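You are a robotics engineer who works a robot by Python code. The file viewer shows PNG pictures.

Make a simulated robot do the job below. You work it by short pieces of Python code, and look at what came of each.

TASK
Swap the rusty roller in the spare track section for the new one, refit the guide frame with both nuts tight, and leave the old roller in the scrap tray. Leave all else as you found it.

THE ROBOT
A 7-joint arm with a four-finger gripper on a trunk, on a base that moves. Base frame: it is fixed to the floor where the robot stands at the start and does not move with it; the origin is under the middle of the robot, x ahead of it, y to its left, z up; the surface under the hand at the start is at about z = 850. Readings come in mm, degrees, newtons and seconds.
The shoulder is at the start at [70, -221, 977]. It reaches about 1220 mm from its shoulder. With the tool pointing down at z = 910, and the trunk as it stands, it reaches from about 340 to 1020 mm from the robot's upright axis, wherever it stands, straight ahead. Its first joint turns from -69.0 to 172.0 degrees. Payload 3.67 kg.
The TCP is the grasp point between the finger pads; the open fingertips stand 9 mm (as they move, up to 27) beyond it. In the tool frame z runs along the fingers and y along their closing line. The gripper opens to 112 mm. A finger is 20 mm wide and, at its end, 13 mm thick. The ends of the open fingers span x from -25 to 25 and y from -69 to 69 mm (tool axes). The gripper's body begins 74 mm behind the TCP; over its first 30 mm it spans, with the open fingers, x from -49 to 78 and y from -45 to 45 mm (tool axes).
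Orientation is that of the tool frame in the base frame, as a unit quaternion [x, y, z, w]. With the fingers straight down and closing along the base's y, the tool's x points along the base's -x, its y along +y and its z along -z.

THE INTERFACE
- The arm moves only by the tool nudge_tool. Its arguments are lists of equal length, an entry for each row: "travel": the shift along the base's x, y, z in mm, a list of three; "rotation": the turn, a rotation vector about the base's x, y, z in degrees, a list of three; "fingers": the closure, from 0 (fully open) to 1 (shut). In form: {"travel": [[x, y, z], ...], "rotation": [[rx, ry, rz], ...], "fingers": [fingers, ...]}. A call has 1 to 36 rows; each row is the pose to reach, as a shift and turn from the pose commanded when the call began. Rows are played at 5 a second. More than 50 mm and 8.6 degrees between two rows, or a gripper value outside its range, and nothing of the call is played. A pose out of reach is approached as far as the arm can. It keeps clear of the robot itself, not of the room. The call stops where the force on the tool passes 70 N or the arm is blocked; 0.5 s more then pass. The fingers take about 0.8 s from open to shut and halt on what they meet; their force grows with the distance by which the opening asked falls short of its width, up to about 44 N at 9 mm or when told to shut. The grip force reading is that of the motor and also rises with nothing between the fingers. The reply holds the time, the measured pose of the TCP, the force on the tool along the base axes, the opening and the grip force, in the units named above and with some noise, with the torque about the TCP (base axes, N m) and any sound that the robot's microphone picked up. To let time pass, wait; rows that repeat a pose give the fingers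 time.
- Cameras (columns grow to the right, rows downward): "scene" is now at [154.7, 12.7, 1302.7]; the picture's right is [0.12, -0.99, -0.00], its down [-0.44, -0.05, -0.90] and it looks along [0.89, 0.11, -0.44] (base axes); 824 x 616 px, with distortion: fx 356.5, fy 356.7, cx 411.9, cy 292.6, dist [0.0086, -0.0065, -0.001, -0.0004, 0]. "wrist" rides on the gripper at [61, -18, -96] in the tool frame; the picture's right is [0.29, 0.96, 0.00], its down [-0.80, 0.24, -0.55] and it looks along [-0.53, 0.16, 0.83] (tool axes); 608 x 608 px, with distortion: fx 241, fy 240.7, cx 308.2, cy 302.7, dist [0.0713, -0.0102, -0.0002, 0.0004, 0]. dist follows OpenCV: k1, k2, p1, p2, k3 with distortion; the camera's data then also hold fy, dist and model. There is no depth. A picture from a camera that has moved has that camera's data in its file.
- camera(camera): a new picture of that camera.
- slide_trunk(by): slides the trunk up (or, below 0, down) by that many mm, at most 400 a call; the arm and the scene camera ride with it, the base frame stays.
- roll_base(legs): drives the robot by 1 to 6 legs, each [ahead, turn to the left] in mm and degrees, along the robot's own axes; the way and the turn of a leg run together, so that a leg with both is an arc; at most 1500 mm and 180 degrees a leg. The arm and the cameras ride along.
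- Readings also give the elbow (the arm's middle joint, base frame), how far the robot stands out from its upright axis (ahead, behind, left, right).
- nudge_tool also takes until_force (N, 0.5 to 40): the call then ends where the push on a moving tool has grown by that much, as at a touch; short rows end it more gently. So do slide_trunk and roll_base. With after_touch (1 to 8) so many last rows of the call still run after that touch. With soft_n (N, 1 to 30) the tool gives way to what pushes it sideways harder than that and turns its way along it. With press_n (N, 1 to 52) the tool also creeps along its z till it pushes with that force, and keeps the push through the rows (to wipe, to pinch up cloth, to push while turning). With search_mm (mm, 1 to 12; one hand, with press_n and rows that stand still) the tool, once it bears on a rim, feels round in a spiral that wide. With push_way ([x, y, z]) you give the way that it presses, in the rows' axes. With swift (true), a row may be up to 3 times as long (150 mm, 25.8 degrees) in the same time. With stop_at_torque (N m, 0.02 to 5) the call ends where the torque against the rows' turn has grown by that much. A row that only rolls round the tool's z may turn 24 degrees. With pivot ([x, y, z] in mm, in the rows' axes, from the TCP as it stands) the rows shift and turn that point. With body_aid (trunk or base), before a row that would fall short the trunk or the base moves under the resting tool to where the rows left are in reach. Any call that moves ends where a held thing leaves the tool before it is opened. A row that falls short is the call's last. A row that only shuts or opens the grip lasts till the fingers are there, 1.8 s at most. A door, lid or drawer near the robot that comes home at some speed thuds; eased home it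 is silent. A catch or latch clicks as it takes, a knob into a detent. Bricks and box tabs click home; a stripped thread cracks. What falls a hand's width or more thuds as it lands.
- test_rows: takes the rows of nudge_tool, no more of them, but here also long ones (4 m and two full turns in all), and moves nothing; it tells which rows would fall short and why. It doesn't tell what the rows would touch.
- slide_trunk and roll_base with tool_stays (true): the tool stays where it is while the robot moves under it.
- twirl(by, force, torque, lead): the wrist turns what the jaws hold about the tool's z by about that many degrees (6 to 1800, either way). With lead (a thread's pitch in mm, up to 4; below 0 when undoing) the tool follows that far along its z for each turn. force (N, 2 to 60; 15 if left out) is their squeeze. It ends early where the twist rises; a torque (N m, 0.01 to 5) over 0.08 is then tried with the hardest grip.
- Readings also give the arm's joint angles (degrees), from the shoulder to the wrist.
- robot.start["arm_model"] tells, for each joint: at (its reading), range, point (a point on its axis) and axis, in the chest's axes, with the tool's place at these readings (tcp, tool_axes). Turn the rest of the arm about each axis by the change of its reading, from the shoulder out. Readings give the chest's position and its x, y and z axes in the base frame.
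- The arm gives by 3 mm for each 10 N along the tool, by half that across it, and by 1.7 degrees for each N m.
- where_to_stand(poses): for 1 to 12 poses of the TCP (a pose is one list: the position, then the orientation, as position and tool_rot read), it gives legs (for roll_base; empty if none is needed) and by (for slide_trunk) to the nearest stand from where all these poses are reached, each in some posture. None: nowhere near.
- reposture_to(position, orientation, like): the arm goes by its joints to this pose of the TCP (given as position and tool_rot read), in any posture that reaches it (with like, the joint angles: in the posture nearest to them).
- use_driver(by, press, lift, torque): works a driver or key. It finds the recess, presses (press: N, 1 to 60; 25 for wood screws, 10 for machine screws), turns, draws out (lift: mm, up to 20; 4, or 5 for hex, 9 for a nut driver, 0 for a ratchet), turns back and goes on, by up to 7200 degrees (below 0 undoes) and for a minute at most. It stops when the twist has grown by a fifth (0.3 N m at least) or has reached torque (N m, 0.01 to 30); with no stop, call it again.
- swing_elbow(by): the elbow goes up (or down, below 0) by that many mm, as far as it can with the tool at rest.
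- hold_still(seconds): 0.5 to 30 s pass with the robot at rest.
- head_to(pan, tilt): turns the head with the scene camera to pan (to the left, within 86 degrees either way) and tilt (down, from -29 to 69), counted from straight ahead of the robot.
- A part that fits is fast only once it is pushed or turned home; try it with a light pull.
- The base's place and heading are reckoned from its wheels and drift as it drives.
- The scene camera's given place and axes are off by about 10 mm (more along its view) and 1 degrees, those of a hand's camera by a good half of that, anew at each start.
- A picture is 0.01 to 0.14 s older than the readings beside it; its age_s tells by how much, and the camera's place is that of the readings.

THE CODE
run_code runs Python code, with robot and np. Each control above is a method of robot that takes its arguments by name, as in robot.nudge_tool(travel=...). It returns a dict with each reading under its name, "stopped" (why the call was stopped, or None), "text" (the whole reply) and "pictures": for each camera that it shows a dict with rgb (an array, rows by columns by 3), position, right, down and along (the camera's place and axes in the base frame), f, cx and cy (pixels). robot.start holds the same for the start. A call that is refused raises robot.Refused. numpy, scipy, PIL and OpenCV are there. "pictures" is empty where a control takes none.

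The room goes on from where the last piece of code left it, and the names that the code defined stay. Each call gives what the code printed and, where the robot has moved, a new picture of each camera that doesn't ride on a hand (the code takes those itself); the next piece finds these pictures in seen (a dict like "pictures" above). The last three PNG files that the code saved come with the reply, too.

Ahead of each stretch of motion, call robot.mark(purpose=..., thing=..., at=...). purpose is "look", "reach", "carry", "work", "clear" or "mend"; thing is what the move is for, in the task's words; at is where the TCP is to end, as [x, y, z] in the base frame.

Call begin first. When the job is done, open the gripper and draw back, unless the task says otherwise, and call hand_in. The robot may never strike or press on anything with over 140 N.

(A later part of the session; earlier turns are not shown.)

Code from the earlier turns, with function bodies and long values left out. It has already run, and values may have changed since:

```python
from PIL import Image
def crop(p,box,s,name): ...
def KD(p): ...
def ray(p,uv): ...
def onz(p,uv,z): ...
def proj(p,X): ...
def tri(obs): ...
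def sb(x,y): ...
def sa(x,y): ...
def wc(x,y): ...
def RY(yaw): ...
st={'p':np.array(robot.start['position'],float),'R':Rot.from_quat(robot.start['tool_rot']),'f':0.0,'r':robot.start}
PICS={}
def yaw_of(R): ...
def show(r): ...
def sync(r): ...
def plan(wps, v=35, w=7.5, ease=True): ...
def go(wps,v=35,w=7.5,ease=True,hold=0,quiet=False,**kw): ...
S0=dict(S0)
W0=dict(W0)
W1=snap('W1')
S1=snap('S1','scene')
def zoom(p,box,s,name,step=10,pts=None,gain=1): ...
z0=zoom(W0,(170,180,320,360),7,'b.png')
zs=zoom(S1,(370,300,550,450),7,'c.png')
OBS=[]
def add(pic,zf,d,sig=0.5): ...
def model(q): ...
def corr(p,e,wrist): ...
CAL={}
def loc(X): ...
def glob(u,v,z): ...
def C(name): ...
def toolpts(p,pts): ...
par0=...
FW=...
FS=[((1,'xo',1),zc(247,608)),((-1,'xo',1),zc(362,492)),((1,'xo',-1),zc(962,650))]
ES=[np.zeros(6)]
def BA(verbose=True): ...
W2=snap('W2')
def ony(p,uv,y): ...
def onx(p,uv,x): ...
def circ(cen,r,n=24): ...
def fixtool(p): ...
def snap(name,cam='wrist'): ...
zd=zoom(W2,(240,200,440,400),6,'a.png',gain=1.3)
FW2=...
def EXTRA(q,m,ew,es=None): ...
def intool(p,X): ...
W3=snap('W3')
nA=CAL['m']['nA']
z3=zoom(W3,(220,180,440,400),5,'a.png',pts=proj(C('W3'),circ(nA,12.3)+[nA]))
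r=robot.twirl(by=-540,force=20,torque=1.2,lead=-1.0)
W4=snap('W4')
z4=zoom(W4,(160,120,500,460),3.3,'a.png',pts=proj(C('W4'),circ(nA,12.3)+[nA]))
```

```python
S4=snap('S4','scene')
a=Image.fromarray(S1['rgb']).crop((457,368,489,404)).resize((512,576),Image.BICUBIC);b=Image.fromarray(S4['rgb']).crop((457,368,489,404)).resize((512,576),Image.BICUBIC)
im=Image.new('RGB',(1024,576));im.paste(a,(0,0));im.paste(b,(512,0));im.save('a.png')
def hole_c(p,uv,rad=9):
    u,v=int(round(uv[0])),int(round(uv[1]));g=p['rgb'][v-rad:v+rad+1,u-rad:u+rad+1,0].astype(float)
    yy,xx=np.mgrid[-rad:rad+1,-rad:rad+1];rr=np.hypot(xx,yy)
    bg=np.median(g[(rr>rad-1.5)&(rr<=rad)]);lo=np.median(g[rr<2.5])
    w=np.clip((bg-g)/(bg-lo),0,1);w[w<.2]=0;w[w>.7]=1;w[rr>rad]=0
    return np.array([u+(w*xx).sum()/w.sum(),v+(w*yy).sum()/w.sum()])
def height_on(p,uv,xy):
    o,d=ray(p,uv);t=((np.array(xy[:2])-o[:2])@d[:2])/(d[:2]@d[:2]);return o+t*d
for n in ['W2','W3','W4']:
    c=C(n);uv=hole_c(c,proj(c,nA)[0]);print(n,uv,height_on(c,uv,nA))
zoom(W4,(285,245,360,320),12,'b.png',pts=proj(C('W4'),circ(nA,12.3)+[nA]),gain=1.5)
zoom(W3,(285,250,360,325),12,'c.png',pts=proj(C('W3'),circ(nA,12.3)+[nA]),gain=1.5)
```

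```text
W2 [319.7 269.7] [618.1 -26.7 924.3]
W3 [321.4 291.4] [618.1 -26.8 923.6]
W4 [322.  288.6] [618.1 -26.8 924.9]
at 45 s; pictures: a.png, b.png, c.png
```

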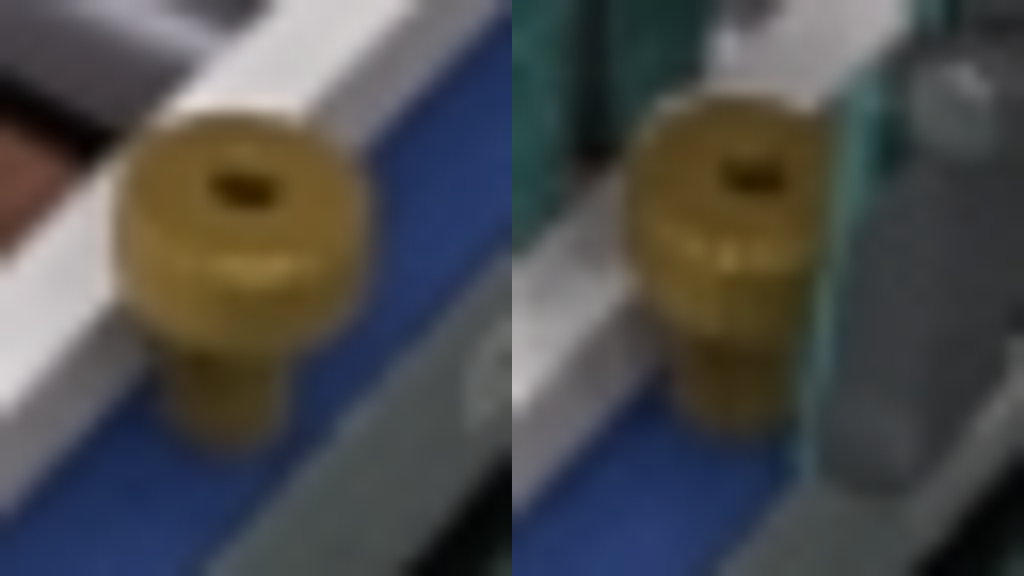

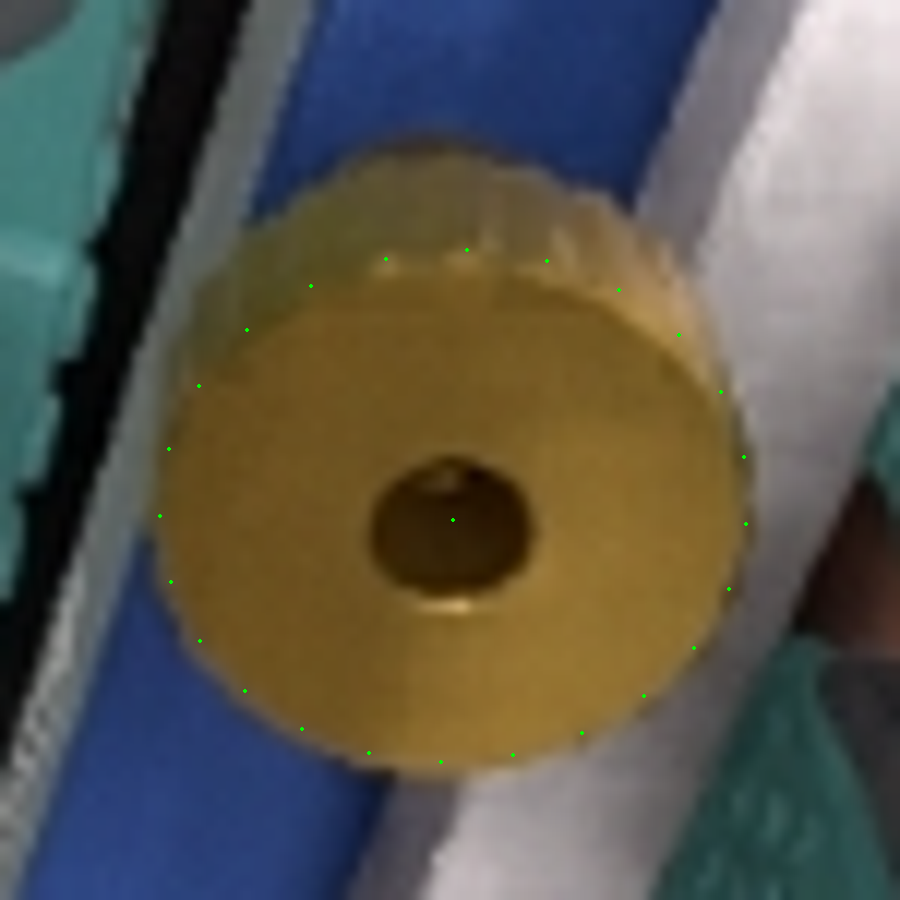

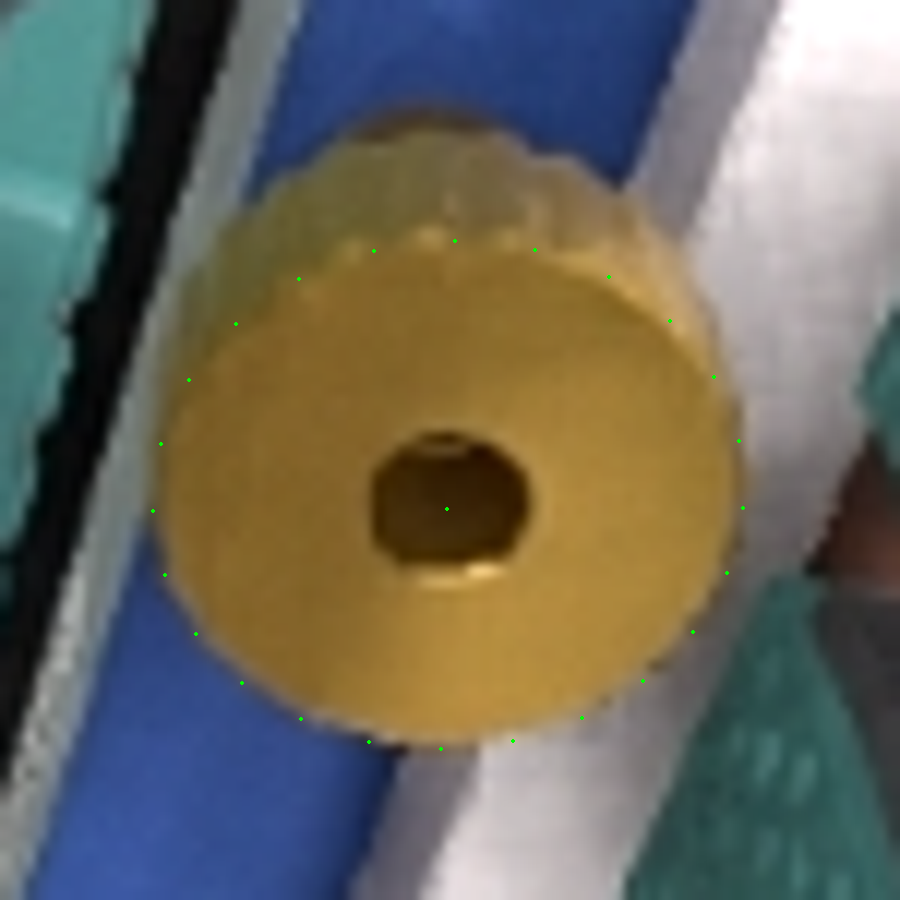

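```python
r=robot.twirl(by=-1800,force=20,torque=1.2,lead=-1.0)
print(r['text']);sync(r);show(r)
W5=snap('W5');S5=snap('S5','scene');print(W5['tcp'],intool(W5,CAL['m']['nA']))
z5=zoom(W5,(160,120,500,460),3.3,'a.png',pts=proj(C('W5'),circ(nA,12.3)+[nA]))
zoom(S5,(420,330,520,430),10,'b.png')
```

```text
t: 106.8
position: [618.3, -26.9, 948.9]
tool_rot: [-0.414, 0.91, 0.0, -0.002]
force: [-0.4, -0.5, -0.3]
wrist_torque: [0.03, -0.01, 0.01]
finger_gap: 23.4
grasp_force: 43.5
joint angles: [117.2, 34.3, 80.8, 112.9, 113.2, 87.8, -152.8]
elbow: [471.2, -486.2, 1177.4]
trunk travel left (down, up): [-425.0, 415.0]
robot x, y, heading: [-1.1, -1.7, 0.3]
stands out: [671.0, 280.0, 300.0, 566.0]
chest position: [-0.4, 0.2, 977.6]
chest axes: [[1.0, 0.0, -0.0002], [0.0, 1.0, 0.0003], [0.0002, -0.0003, 1.0]]
head pan, tilt: [7.1, 26.3]
fingers rolled: -980.0
strokes: 6
stopped: it has come off its thread and is still held
t 106.8 pos [618.3 -26.9 948.9] yaw -311.1 tilt [-0.2 -0.1] F [-0.4, -0.5, -0.3] T [0.03, -0.01, 0.01] gap 23.4 gf 43.5 stopped it has come off its thread and is still held
   j [117.2, 34.3, 80.8, 112.9, 113.2, 87.8, -152.8] elbow [471.2, -486.2, 1177.4] chest [-0.4, 0.2, 977.6] {}
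[620.  -25.7 950.6] [ 1.9  0.8 26.5]
at 107 s; pictures: scene, a.png, b.png
```

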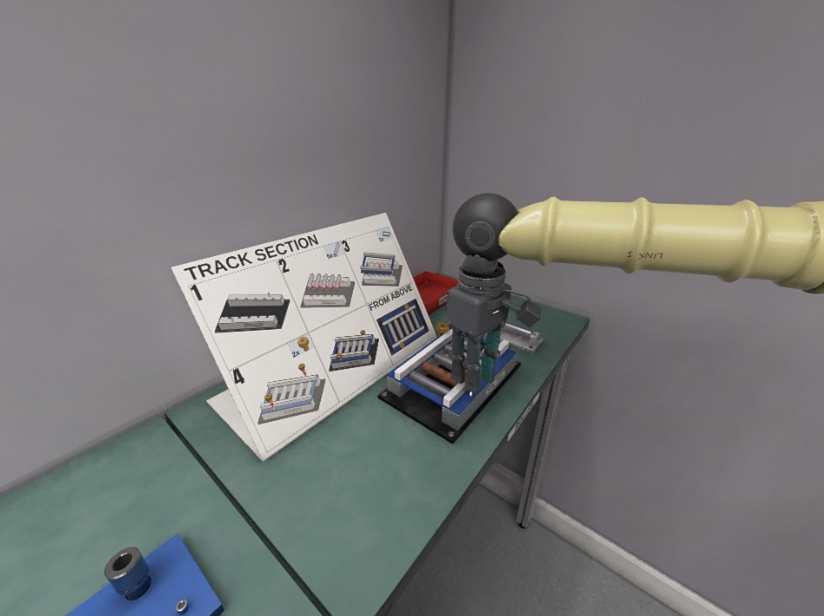

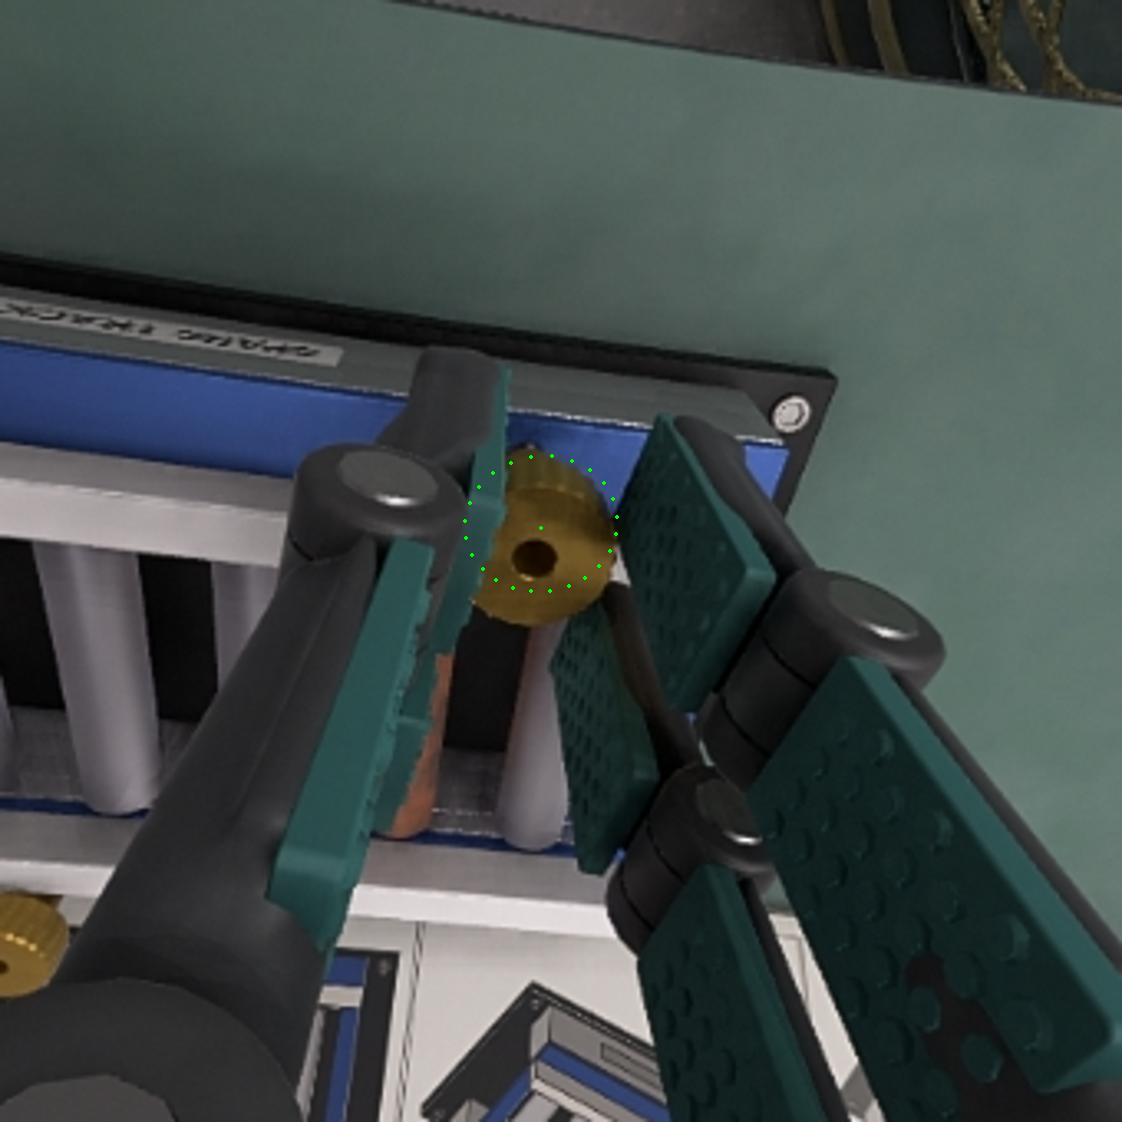

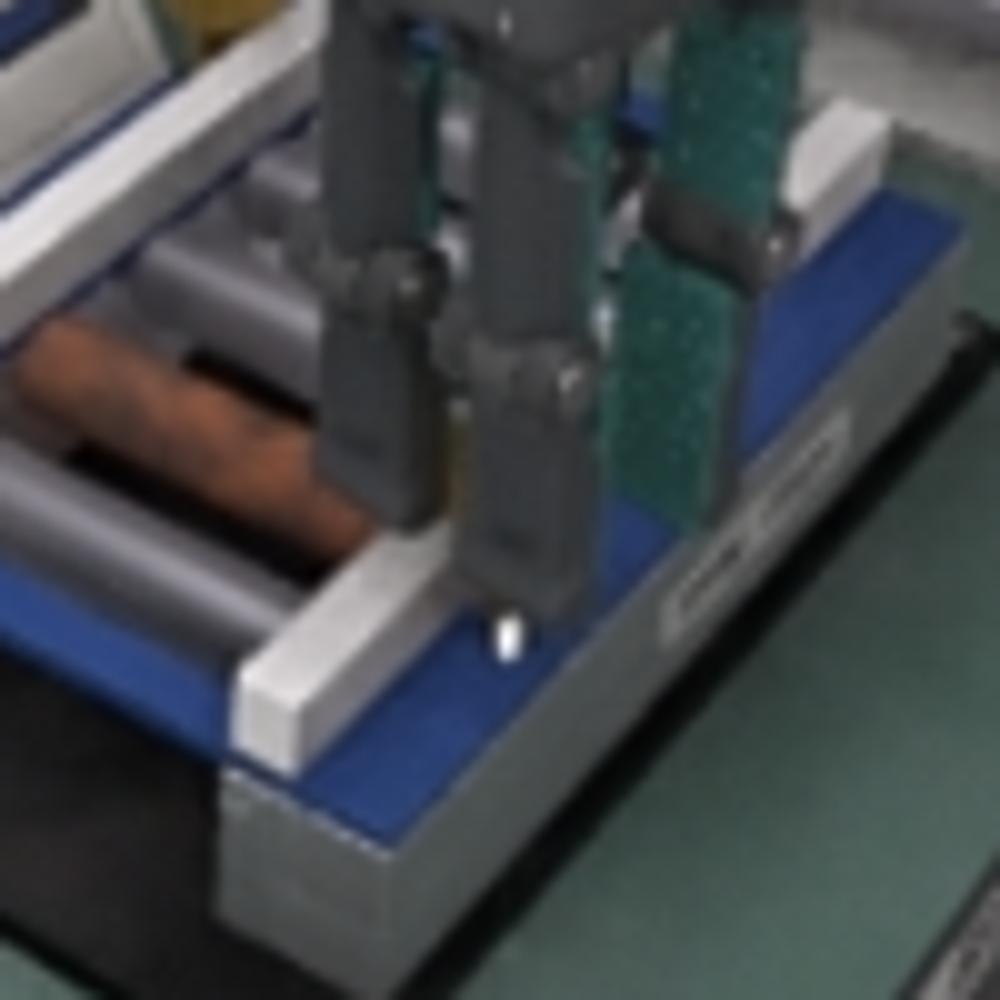

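```python
def yaw_of(R):
    y=R.apply([0,1,0]); a=np.degrees(np.arctan2(y[1],y[0]))-90
    return a if a>-270 else a+360
c1=C('W1');c0=C('W0');cs=C('S1')
X,e=tri([(c1,wc(719,720)),(c0,wc(466,683)),(cs,zs(470,262))]);print('sign BR',loc(X),e)
X,e=tri([(c0,wc(853,395)),(cs,sa(412,1043))]);print('sign BL',loc(X),e)
X,e=tri([(c0,wc(1040,552)),(cs,sa(20,857))]);print('seam back',loc(X),e)
X,e=tri([(c1,wc(523,319)),(c0,z0(397,50)),(cs,zs(582,1003))]);print('plate bottom corner',loc(X),e)
ZT=853
for n,c,uv in [('edge',c1,wc(404,50)),('edge',c1,wc(400,400)),('edge',c1,wc(384,820)),('edge',cs,(376,615)),('seam',cs,(330,614)),('seam',cs,(240,510)),('sign foot',c1,wc(1160,0)),('blue plate',cs,(223,605)),('blue plate',cs,(178,535)),
   ('tray',c1,wc(710,932)),('tray',cs,sb(507,215)),('tray',cs,sb(350,320))]:
    print(n,loc(onz(c,uv,ZT)))
X,e=tri([(cs,(386,213)),(C('S0'),(386,213))]) if False else (None,None)
for z in (1000,1050,1100): print('sign TR',loc(onz(cs,(386,213),z)),'TL',loc(onz(cs,(171,267),z)))
X,e=tri([(c0,wc(767,662)),(cs,sa(595,531))]);print('sign mid',loc(X),e)
X,e=tri([(c0,wc(678,953)),(cs,sa(725,163))]);print('sign upper',loc(X),e)
```

```text
sign BR [ 90.6 105.3 860.4] [1.8 0.8 1.1]
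sign BL [-322.8  114.9  856.5] [0.3 0.3]
seam back [-376.8  326.7  855.3] [0.8 0.8]
plate bottom corner [-123.6  -78.9  853.9] [0.4 0.4 0.1]
edge [-190.4 -131.9  853. ]
edge [ -71.3 -132.2  853. ]
edge [ 296.3 -130.5  853. ]
edge [-347.3 -134.7  853. ]
seam [-375.7  -98.5  853. ]
seam [-379.    73.1  853. ]
sign foot [-268.6  115.5  853. ]
blue plate [-439.6   -8.3  853. ]
blue plate [-440.7  101.   853. ]
tray [405.7 225.5 853. ]
tray [330.3 190.3 853. ]
tray [176.9 187.5 853. ]
sign TR [ 441.1  575.5 1000. ] TL [-227.5  603.9 1000. ]
sign TR [ 289.5  432.9 1050. ] TL [-267.   456.6 1050. ]
sign TR [ 137.8  290.3 1100. ] TL [-306.5  309.2 1100. ]
sign mid [-180.9  176.6  978.2] [0.3 0.3]
sign upper [ -52.   228.4 1094.1] [0.3 0.3]
at 107 s; pictures: none, as the robot has not moved
```

```python
st['f']=1.0; st['p']=np.array([619,-26.5,950.]); st['R']=W5['R']
PA=glob(-240,60,900)
robot.mark(purpose='carry',thing='near nut',at=PA.tolist())
wps=[([619,-26.5,972],None,1),(glob(-100,-35,982),RY(22),1),(glob(-232,55,950),RY(-30),1),(glob(-240,60,909),RY(-32),1)]
print(robot.test_rows(**plan(wps,v=28)[0])['text'])
r=go(wps,v=28)
W6=snap('W6');print(W6['tcp'])
r=go([(glob(-240,60,893),None,1)],v=2,until_force=2.0,ease=False)
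W7=snap('W7');S7=snap('S7','scene');print(W7['tcp'])
zoom(W7,(160,120,500,460),3.3,'a.png')
uv=proj(C('S7'),PA)[0].astype(int);zoom(S7,(uv[0]-50,uv[1]-50,uv[0]+50,uv[1]+50),10,'b.png')
```

```text
every row is in reach
t 110.0 pos [528.5 176.9 909.7] yaw -31.7 tilt [-0.2  0.2] F [0.5, 0.2, -0.7] T [-0.01, -0.02, -0.01] gap 23.4 gf 43.7 stopped None
   j [127.2, 10.3, 71.9, 111.2, 122.6, 69.2, -59.4] elbow [489.0, -281.3, 1281.8] chest [-0.3, 0.4, 977.6] {}
[529.1 176.9 911. ]
t: 112.1
position: [526.8, 178.6, 896.6]
tool_rot: [0.273, 0.962, 0.002, -0.002]
force: [-0.3, 0.8, 1.2]
wrist_torque: [0.02, 0.01, -0.01]
finger_gap: 23.4
grasp_force: 44.2
joint angles: [126.6, 9.9, 71.3, 111.8, 121.6, 68.2, -58.7]
elbow: [492.5, -276.9, 1276.4]
joints allow a turn about the tool's z of: [260.0, -120.0]
trunk travel left (down, up): [-425.0, 415.0]
robot x, y, heading: [-1.1, -1.7, 0.3]
stands out: [601.0, 280.0, 300.0, 360.0]
chest position: [-0.5, 0.4, 977.6]
chest axes: [[1.0, 0.0, -0.0001], [0.0, 1.0, 0.0001], [0.0001, -0.0001, 1.0]]
head pan, tilt: [7.1, 26.3]
stopped in row 8: the force on the tool changed by as much as was asked; the commanded pose now lies on the row's line, as far along as the tool got
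t 112.1 pos [526.8 178.6 896.6] yaw -31.7 tilt [-0.2  0.3] F [-0.3, 0.8, 1.2] T [0.02, 0.01, -0.01] gap 23.4 gf 44.2 stopped stopped in row 8: the force on the tool changed by as much as was asked; the commanded pose now lies on the row's line, as far along as the tool got
   j [126.6, 9.9, 71.3, 111.8, 121.6, 68.2, -58.7] elbow [492.5, -276.9, 1276.4] chest [-0.5, 0.4, 977.6] {}
[526.5 178.4 897.3]
at 112 s; pictures: scene, a.png, b.png
```

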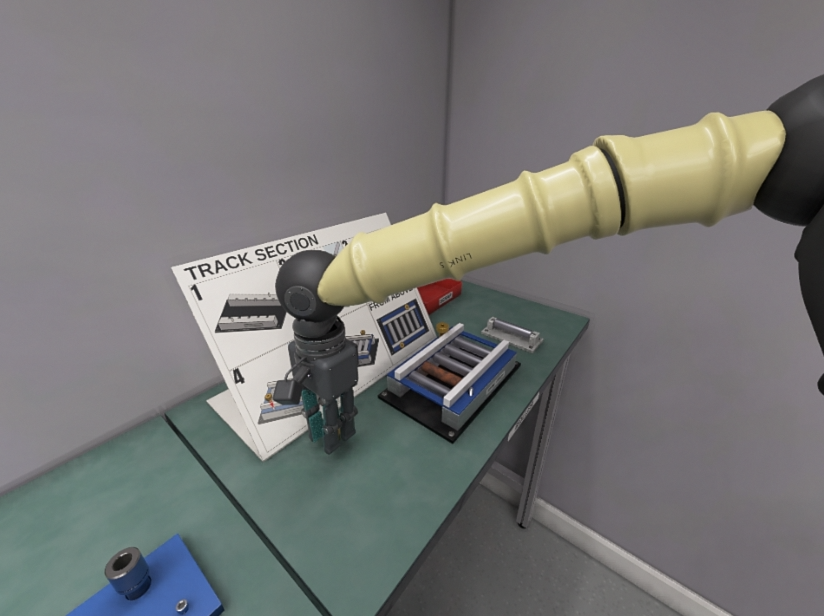

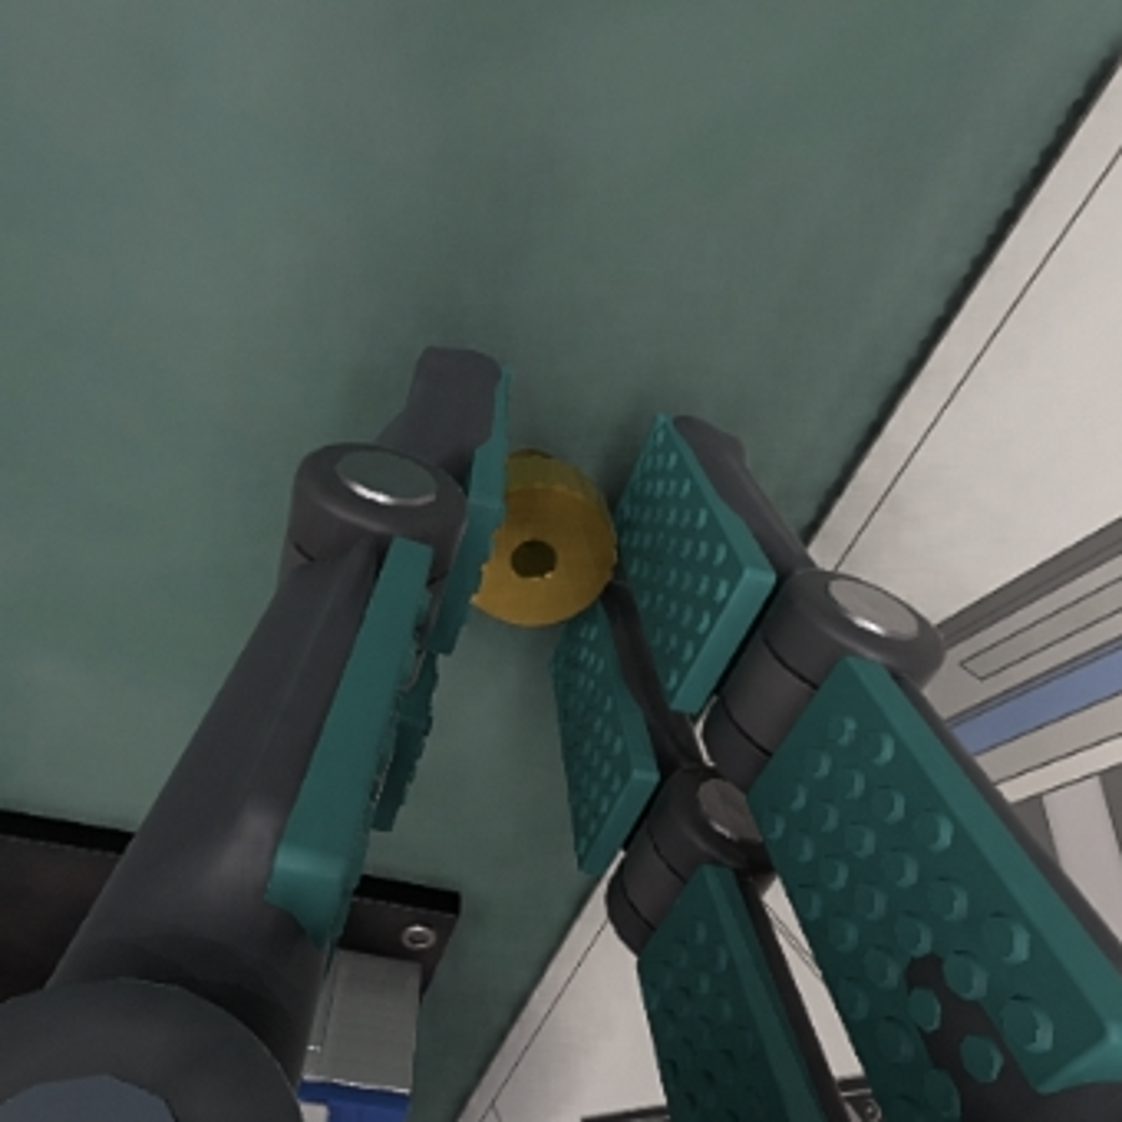

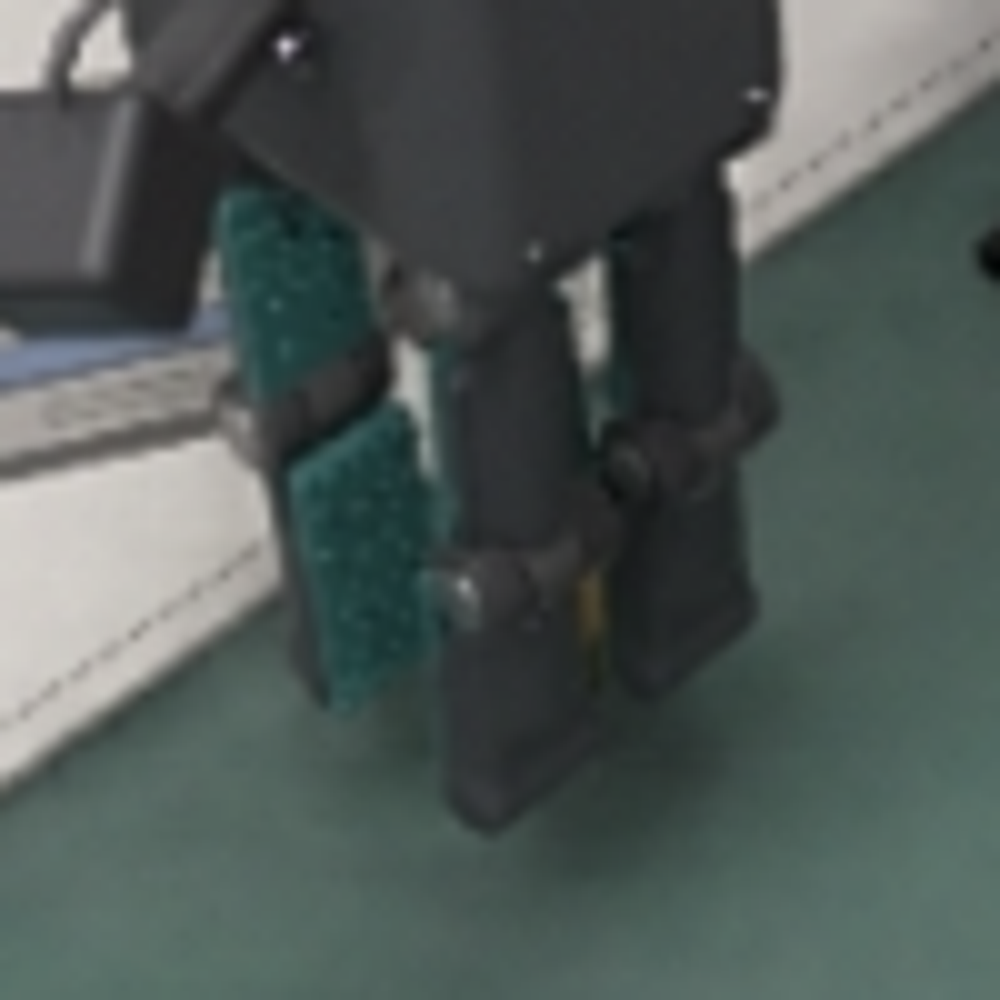

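```python
r=robot.hold_still(seconds=0.6);show(r)
```

```text
t 112.7 pos [526.8 178.6 896.6] yaw -31.7 tilt [-0.2  0.3] F [-0.2, -0.5, 0.6] T [0.01, 0.0, 0.0] gap 23.4 gf 44.3 stopped None
   j [126.6, 9.9, 71.3, 111.8, 121.6, 68.2, -58.7] elbow [492.5, -276.9, 1276.4] chest [-0.4, 0.3, 977.6] {'mean force': [-0.16, -0.1, 0.71]}
at 113 s; pictures: scene
```

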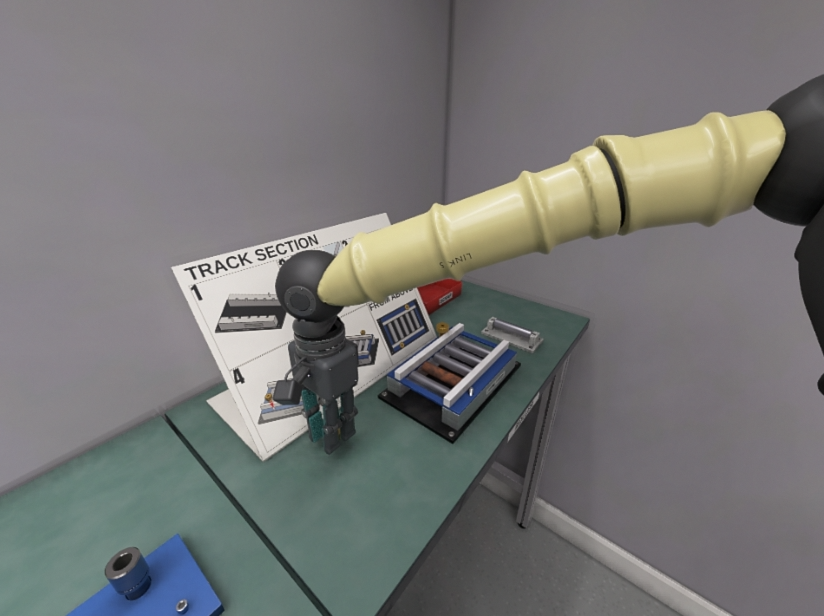

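```python
p0=st['p'].copy()
robot.mark(purpose='clear',thing='near nut',at=(p0+[0,0,30]).tolist())
r=robot.nudge_tool(travel=[[0,0,0]]*3,rotation=[[0,0,0]]*3,fingers=[0.8,0.72,0.58]);st['f']=0.58;st['r']=r;show(r)
W8=snap('W8')
nB=glob(54,65.3,924.3)
robot.mark(purpose='reach',thing='far nut',at=[nB[0],nB[1],941])
r=go([(p0+[0,0,28],None,None),(glob(-190,60,972),RY(-32),None),(glob(10,64,982),None,None),([nB[0],nB[1],968],None,None)],v=35,hold=1)
W9=snap('W9');S9=snap('S9','scene');print(W9['tcp'])
m=CAL['m']
z9=zoom(W9,(130,110,520,460),3.2,'a.png',pts=proj(C('W9'),list(m.values())+[nB]))
zoom(W8,(220,180,440,400),4,'b.png')
```

```text
t 113.9 pos [527.1 179.1 896.2] yaw -31.6 tilt [-0.1 -0.1] F [-0.2, 0.7, 0.9] T [-0.01, -0.02, 0.02] gap 47.0 gf 0.2 stopped None
   j [126.6, 9.7, 71.2, 111.6, 121.7, 68.4, -58.8] elbow [492.2, -273.5, 1274.7] chest [-0.4, 0.3, 977.6] {'mean force': [0.03, 0.17, 0.22]}
t 116.5 pos [776.1  27.  968.5] yaw -32.0 tilt [-0.2 -0.3] F [-0.6, -0.2, 0.2] T [0.02, 0.03, 0.03] gap 47.0 gf 0.0 stopped None
   j [121.5, 20.0, 68.7, 86.5, 120.0, 83.8, -88.8] elbow [504.9, -369.1, 1224.6] chest [-0.4, 0.3, 977.4] {}
[776.9  27.  968.7]
at 117 s; pictures: scene, a.png, b.png
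```

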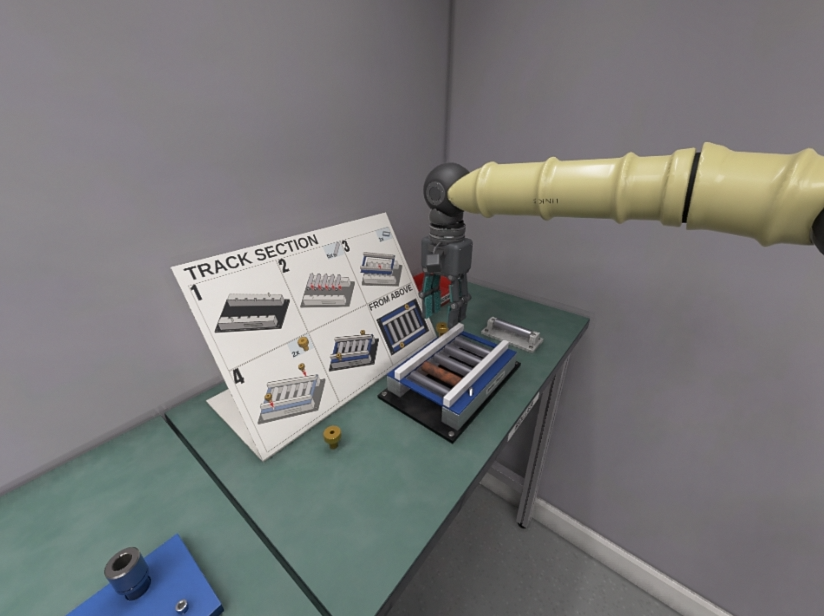

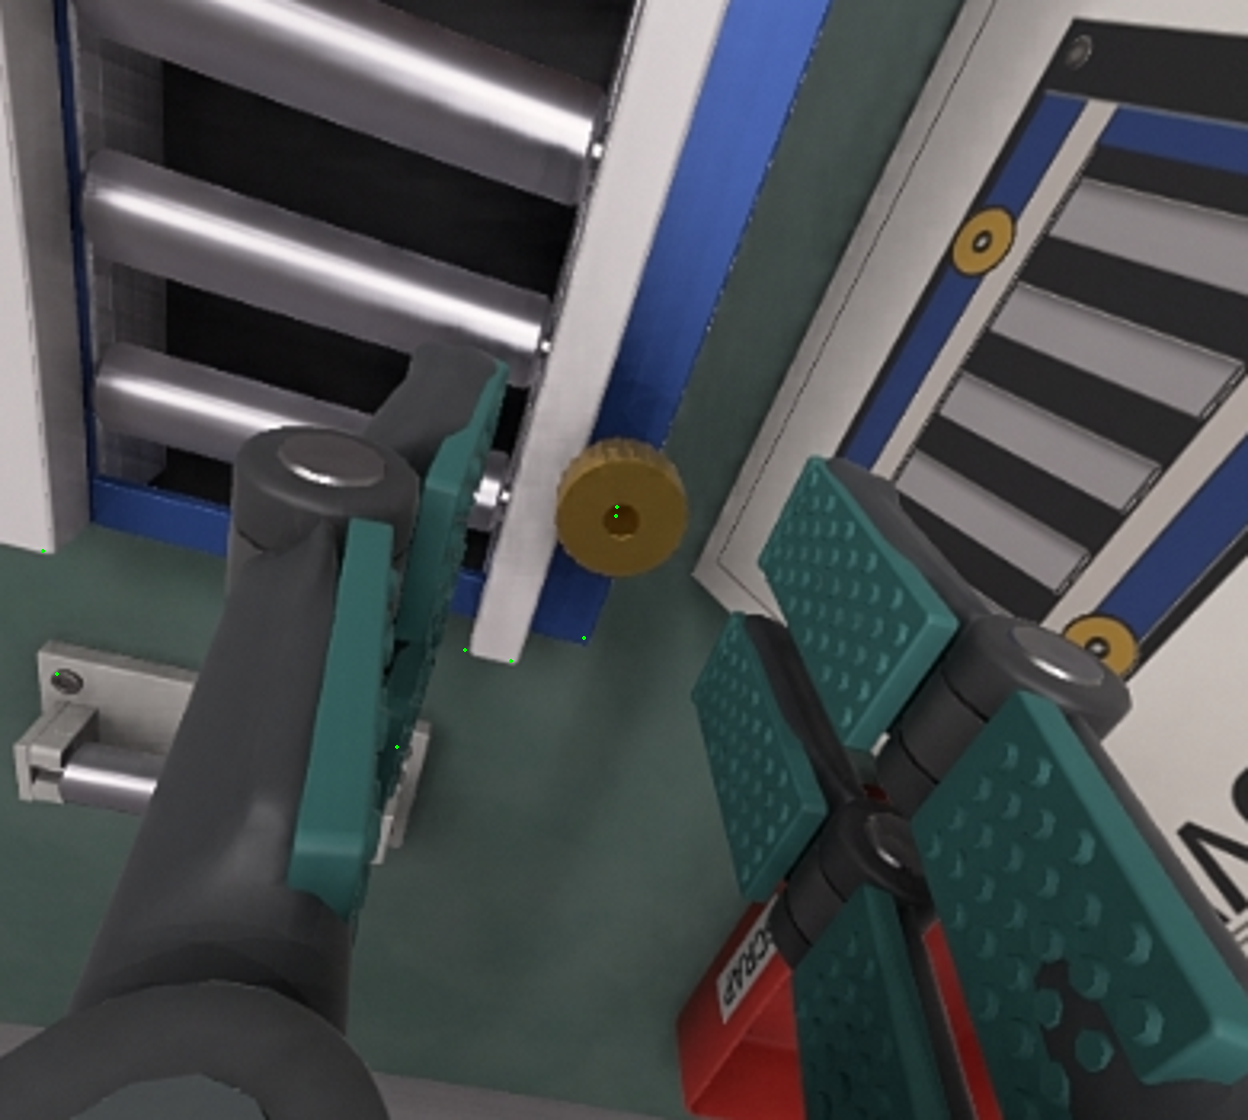

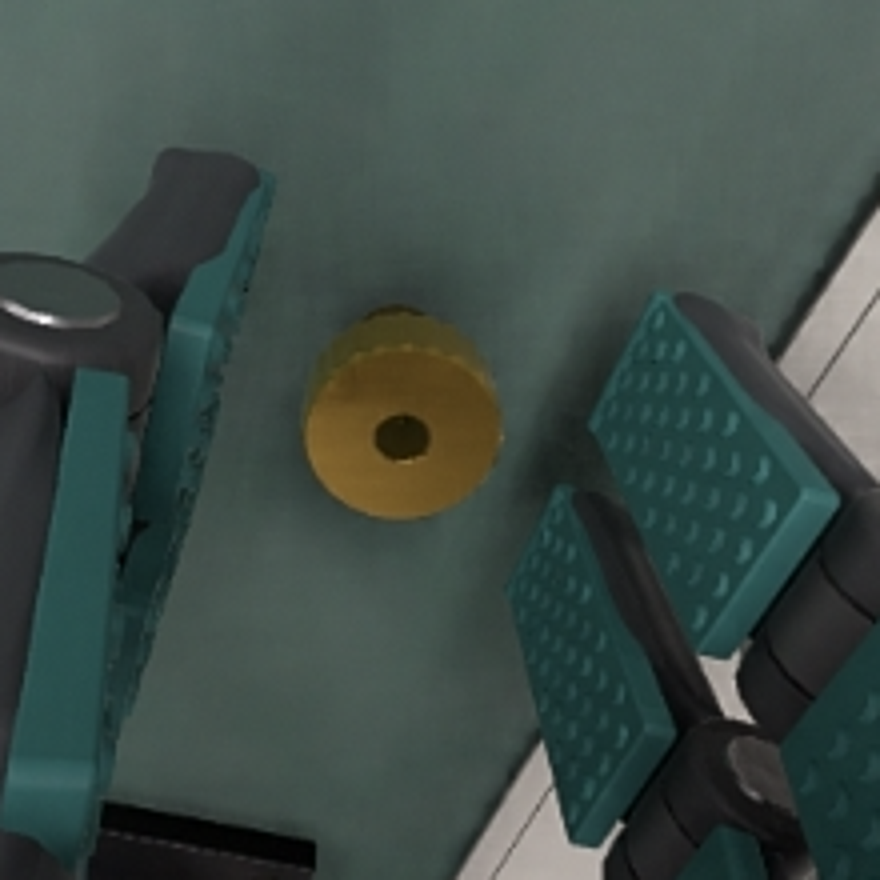

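```python
add('W9',z9,dict(nB=(621,520),ffL=(587,644),rLfo=(516,664),rLfi=(469,655),rRfi=(53,553),hR=(66,681)))
add('W4',z4,dict(scR=(614,73),fnR=(586,163),ffR=(321,954),rRno=(722,217),rRni=(792,247),rRfo=(375,1022),rRfi=(413,1029),hR=(297,1001),hL=(562,1050),bRo=(569,144)))
add('W5',z5,dict(scR=(791,413),fnR=(788,449)))
add('W7',z5,dict(scL=(418,937),fnL=(411,1092)))
OBS.append(('W3','nA',np.array(z3(512,561)),0.5))
BA()
print(intool(W9,CAL['m']['nB']),glob(*(-loc(CAL['m']['nA']))[:2],0))
```

```text
cost 50.14283891804138 277
{'cx': (700.2, 0.4), 'cy': (0.7, 0.3), 'th': (-31.8, 0.1), 'zf': (892.1, 1.2), 'L': (104.1, 0.2), 'Wd': (74.5, 0.2), 'ro': (56.5, 0.2), 'ri': (45.5, 0.2), 'zr': (909.0, 1.2), 'su': (116.5, 0.3), 'sv': (70.9, 0.2), 'zs': (860.2, 1.3), 'zb': (858.5, 1.3), 'bi': (44.7, 0.3), 'xo': (24.9, 0.2), 'xi': (5.1, 0.2), 'hy': (56.7, 0.3), 'tz': (8.5, 1.0), 'tz2': (26.0, 1.1), 'hy2': (24.2, 0.3)}
ew [-7.03, -3.67, 7.09, 0.21, -0.1, -0.06] [0.29, 0.61, 1.09, 0.1, 0.11, 0.08] es [2.15, 2.43, 5.35, 0.25, -0.15, -0.04]
hL [879.7 -71.  857.7] [4.  1.  2.8] loc [190.4  33.5 857.7]
hR [ 822.5 -160.9  858.2] [1.1 0.9 1.5] loc [189.  -73.1 858.2]
nA [618.7 -26.6 923. ] [0.7 0.3 1.6] loc [-54.9 -66.1 923. ]
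nB [781.2  28.3 922. ] [0.9 0.4 1.7] loc [ 54.4  66.1 922. ]
  res W1 rLni [ 1.4 -0. ]
  res W7 fnL [-0.3  1.6]
[-2.8  3.6 46.7] [781.7  28.    0. ]
at 117 s; pictures: none, as the robot has not moved
```

```python
def Cn(name): return corr(PICS[name],CAL['ew'] if name[0]=='W' else CAL['es'],0)
def nut_xy(name,guess,z):
    c=Cn(name);uv=hole_c(c,proj(c,guess)[0]);X=onz(c,uv,z);return X,intool(PICS[name],X),uv
print(nut_xy('W2',CAL['m']['nA'],923),nut_xy('W3',CAL['m']['nA'],923),nut_xy('W9',CAL['m']['nB'],923),sep='\n')
X=nut_xy('W9',CAL['m']['nB'],923)[0]
r=go([([X[0],X[1],955],None,0.66),([X[0],X[1],940.3],None,0.68)],v=8,until_force=6,hold=1)
W10=snap('W10');print(W10['tcp']);print(nut_xy('W10',CAL['m']['nB'],923))
z10=zoom(W10,(220,180,440,400),5,'a.png',pts=proj(Cn('W10'),circ(X,12.3)+[X]))
```

```text
(array([618.7, -26.6, 923. ]), array([-1.3,  0.5, 44.6]), array([319.7, 269.7]))
(array([618.4, -26.8, 923. ]), array([-0.2, -0.1, 16.9]), array([321.4, 291.4]))
(array([781. ,  28.3, 923. ]), array([-2.6,  3.5, 45.7]), array([323.7, 272. ]))
t 118.2 pos [780.8  26.3 939.6] yaw -32.0 tilt [-0.2 -0.3] F [-0.8, -0.6, 0.3] T [-0.04, 0.03, 0.02] gap 36.5 gf 0.0 stopped None
   j [119.9, 20.0, 67.9, 87.2, 118.6, 81.9, -88.4] elbow [510.4, -368.3, 1212.6] chest [-0.4, 0.1, 977.4] {}
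[780.2  27.4 940.2]
(array([780. ,  28.4, 923. ]), array([ 0.7,  0.9, 17.2]), array([323.8, 290. ]))
at 118 s; pictures: scene, a.png
```

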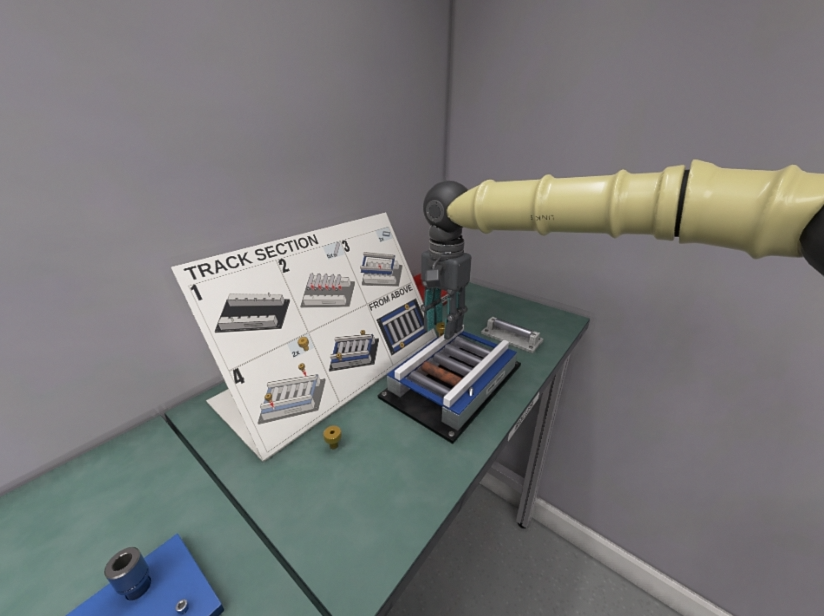

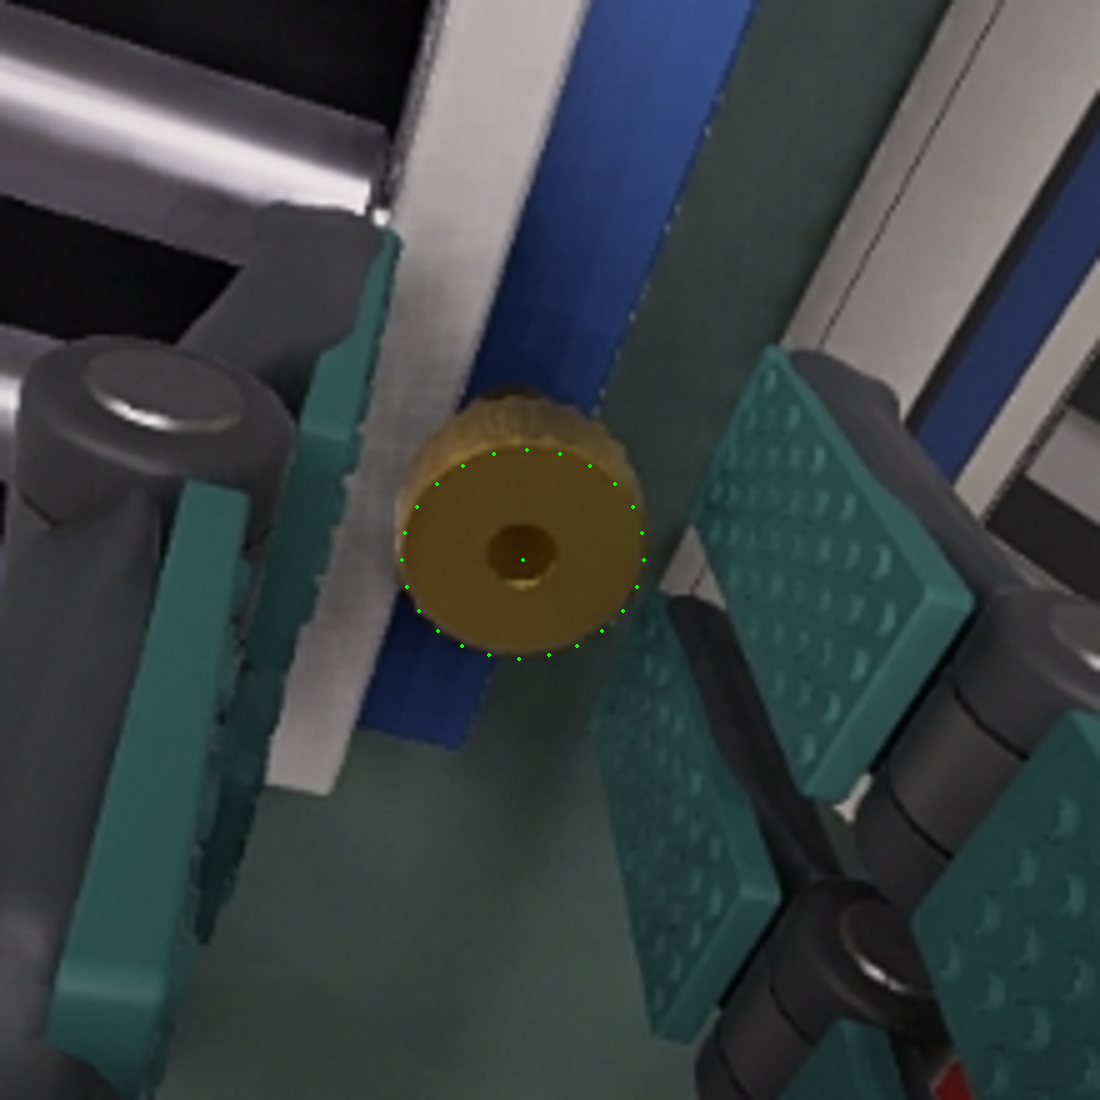

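```python
robot.mark(purpose='work',thing='far nut',at=[781,28,950])
r=robot.twirl(by=-1800,force=20,torque=1.2,lead=-1.0)
print(r['text']);sync(r);show(r)
W11=snap('W11');S11=snap('S11','scene');print(W11['tcp'])
z11=zoom(W11,(130,110,520,460),3.2,'a.png',pts=proj(C('W11'),list(CAL['m'].values())))
zoom(S11,(400,280,500,380),10,'b.png')
```

```text
t: 182.1
position: [781.4, 26.1, 943.2]
tool_rot: [-0.329, 0.944, 0.002, 0.004]
force: [-0.4, 0.1, 0.2]
mean force: [-0.25, 0.32, -0.09]
wrist_torque: [0.03, 0.04, -0.02]
finger_gap: 35.3
grasp_force: 0.1
joint angles: [110.4, 22.6, 82.1, 87.2, 108.6, 90.6, -155.0]
elbow: [533.9, -388.9, 1144.8]
trunk travel left (down, up): [-425.0, 415.0]
robot x, y, heading: [-1.1, -1.7, 0.3]
stands out: [835.0, 280.0, 300.0, 472.0]
chest position: [-0.4, 0.2, 977.4]
chest axes: [[1.0, 0.0, -0.0002], [0.0, 1.0, 0.0003], [0.0002, -0.0003, 1.0]]
head pan, tilt: [7.1, 26.3]
fingers rolled: -970.0
strokes: 6
t 182.1 pos [781.4  26.1 943.2] yaw 38.4 tilt [0.4 0.4] F [-0.4, 0.1, 0.2] T [0.03, 0.04, -0.02] gap 35.3 gf 0.1 stopped None
   j [110.4, 22.6, 82.1, 87.2, 108.6, 90.6, -155.0] elbow [533.9, -388.9, 1144.8] chest [-0.4, 0.2, 977.4] {'mean force': [-0.25, 0.32, -0.09]}
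[782.3  28.2 943.2]
at 182 s; pictures: scene, a.png, b.png
```

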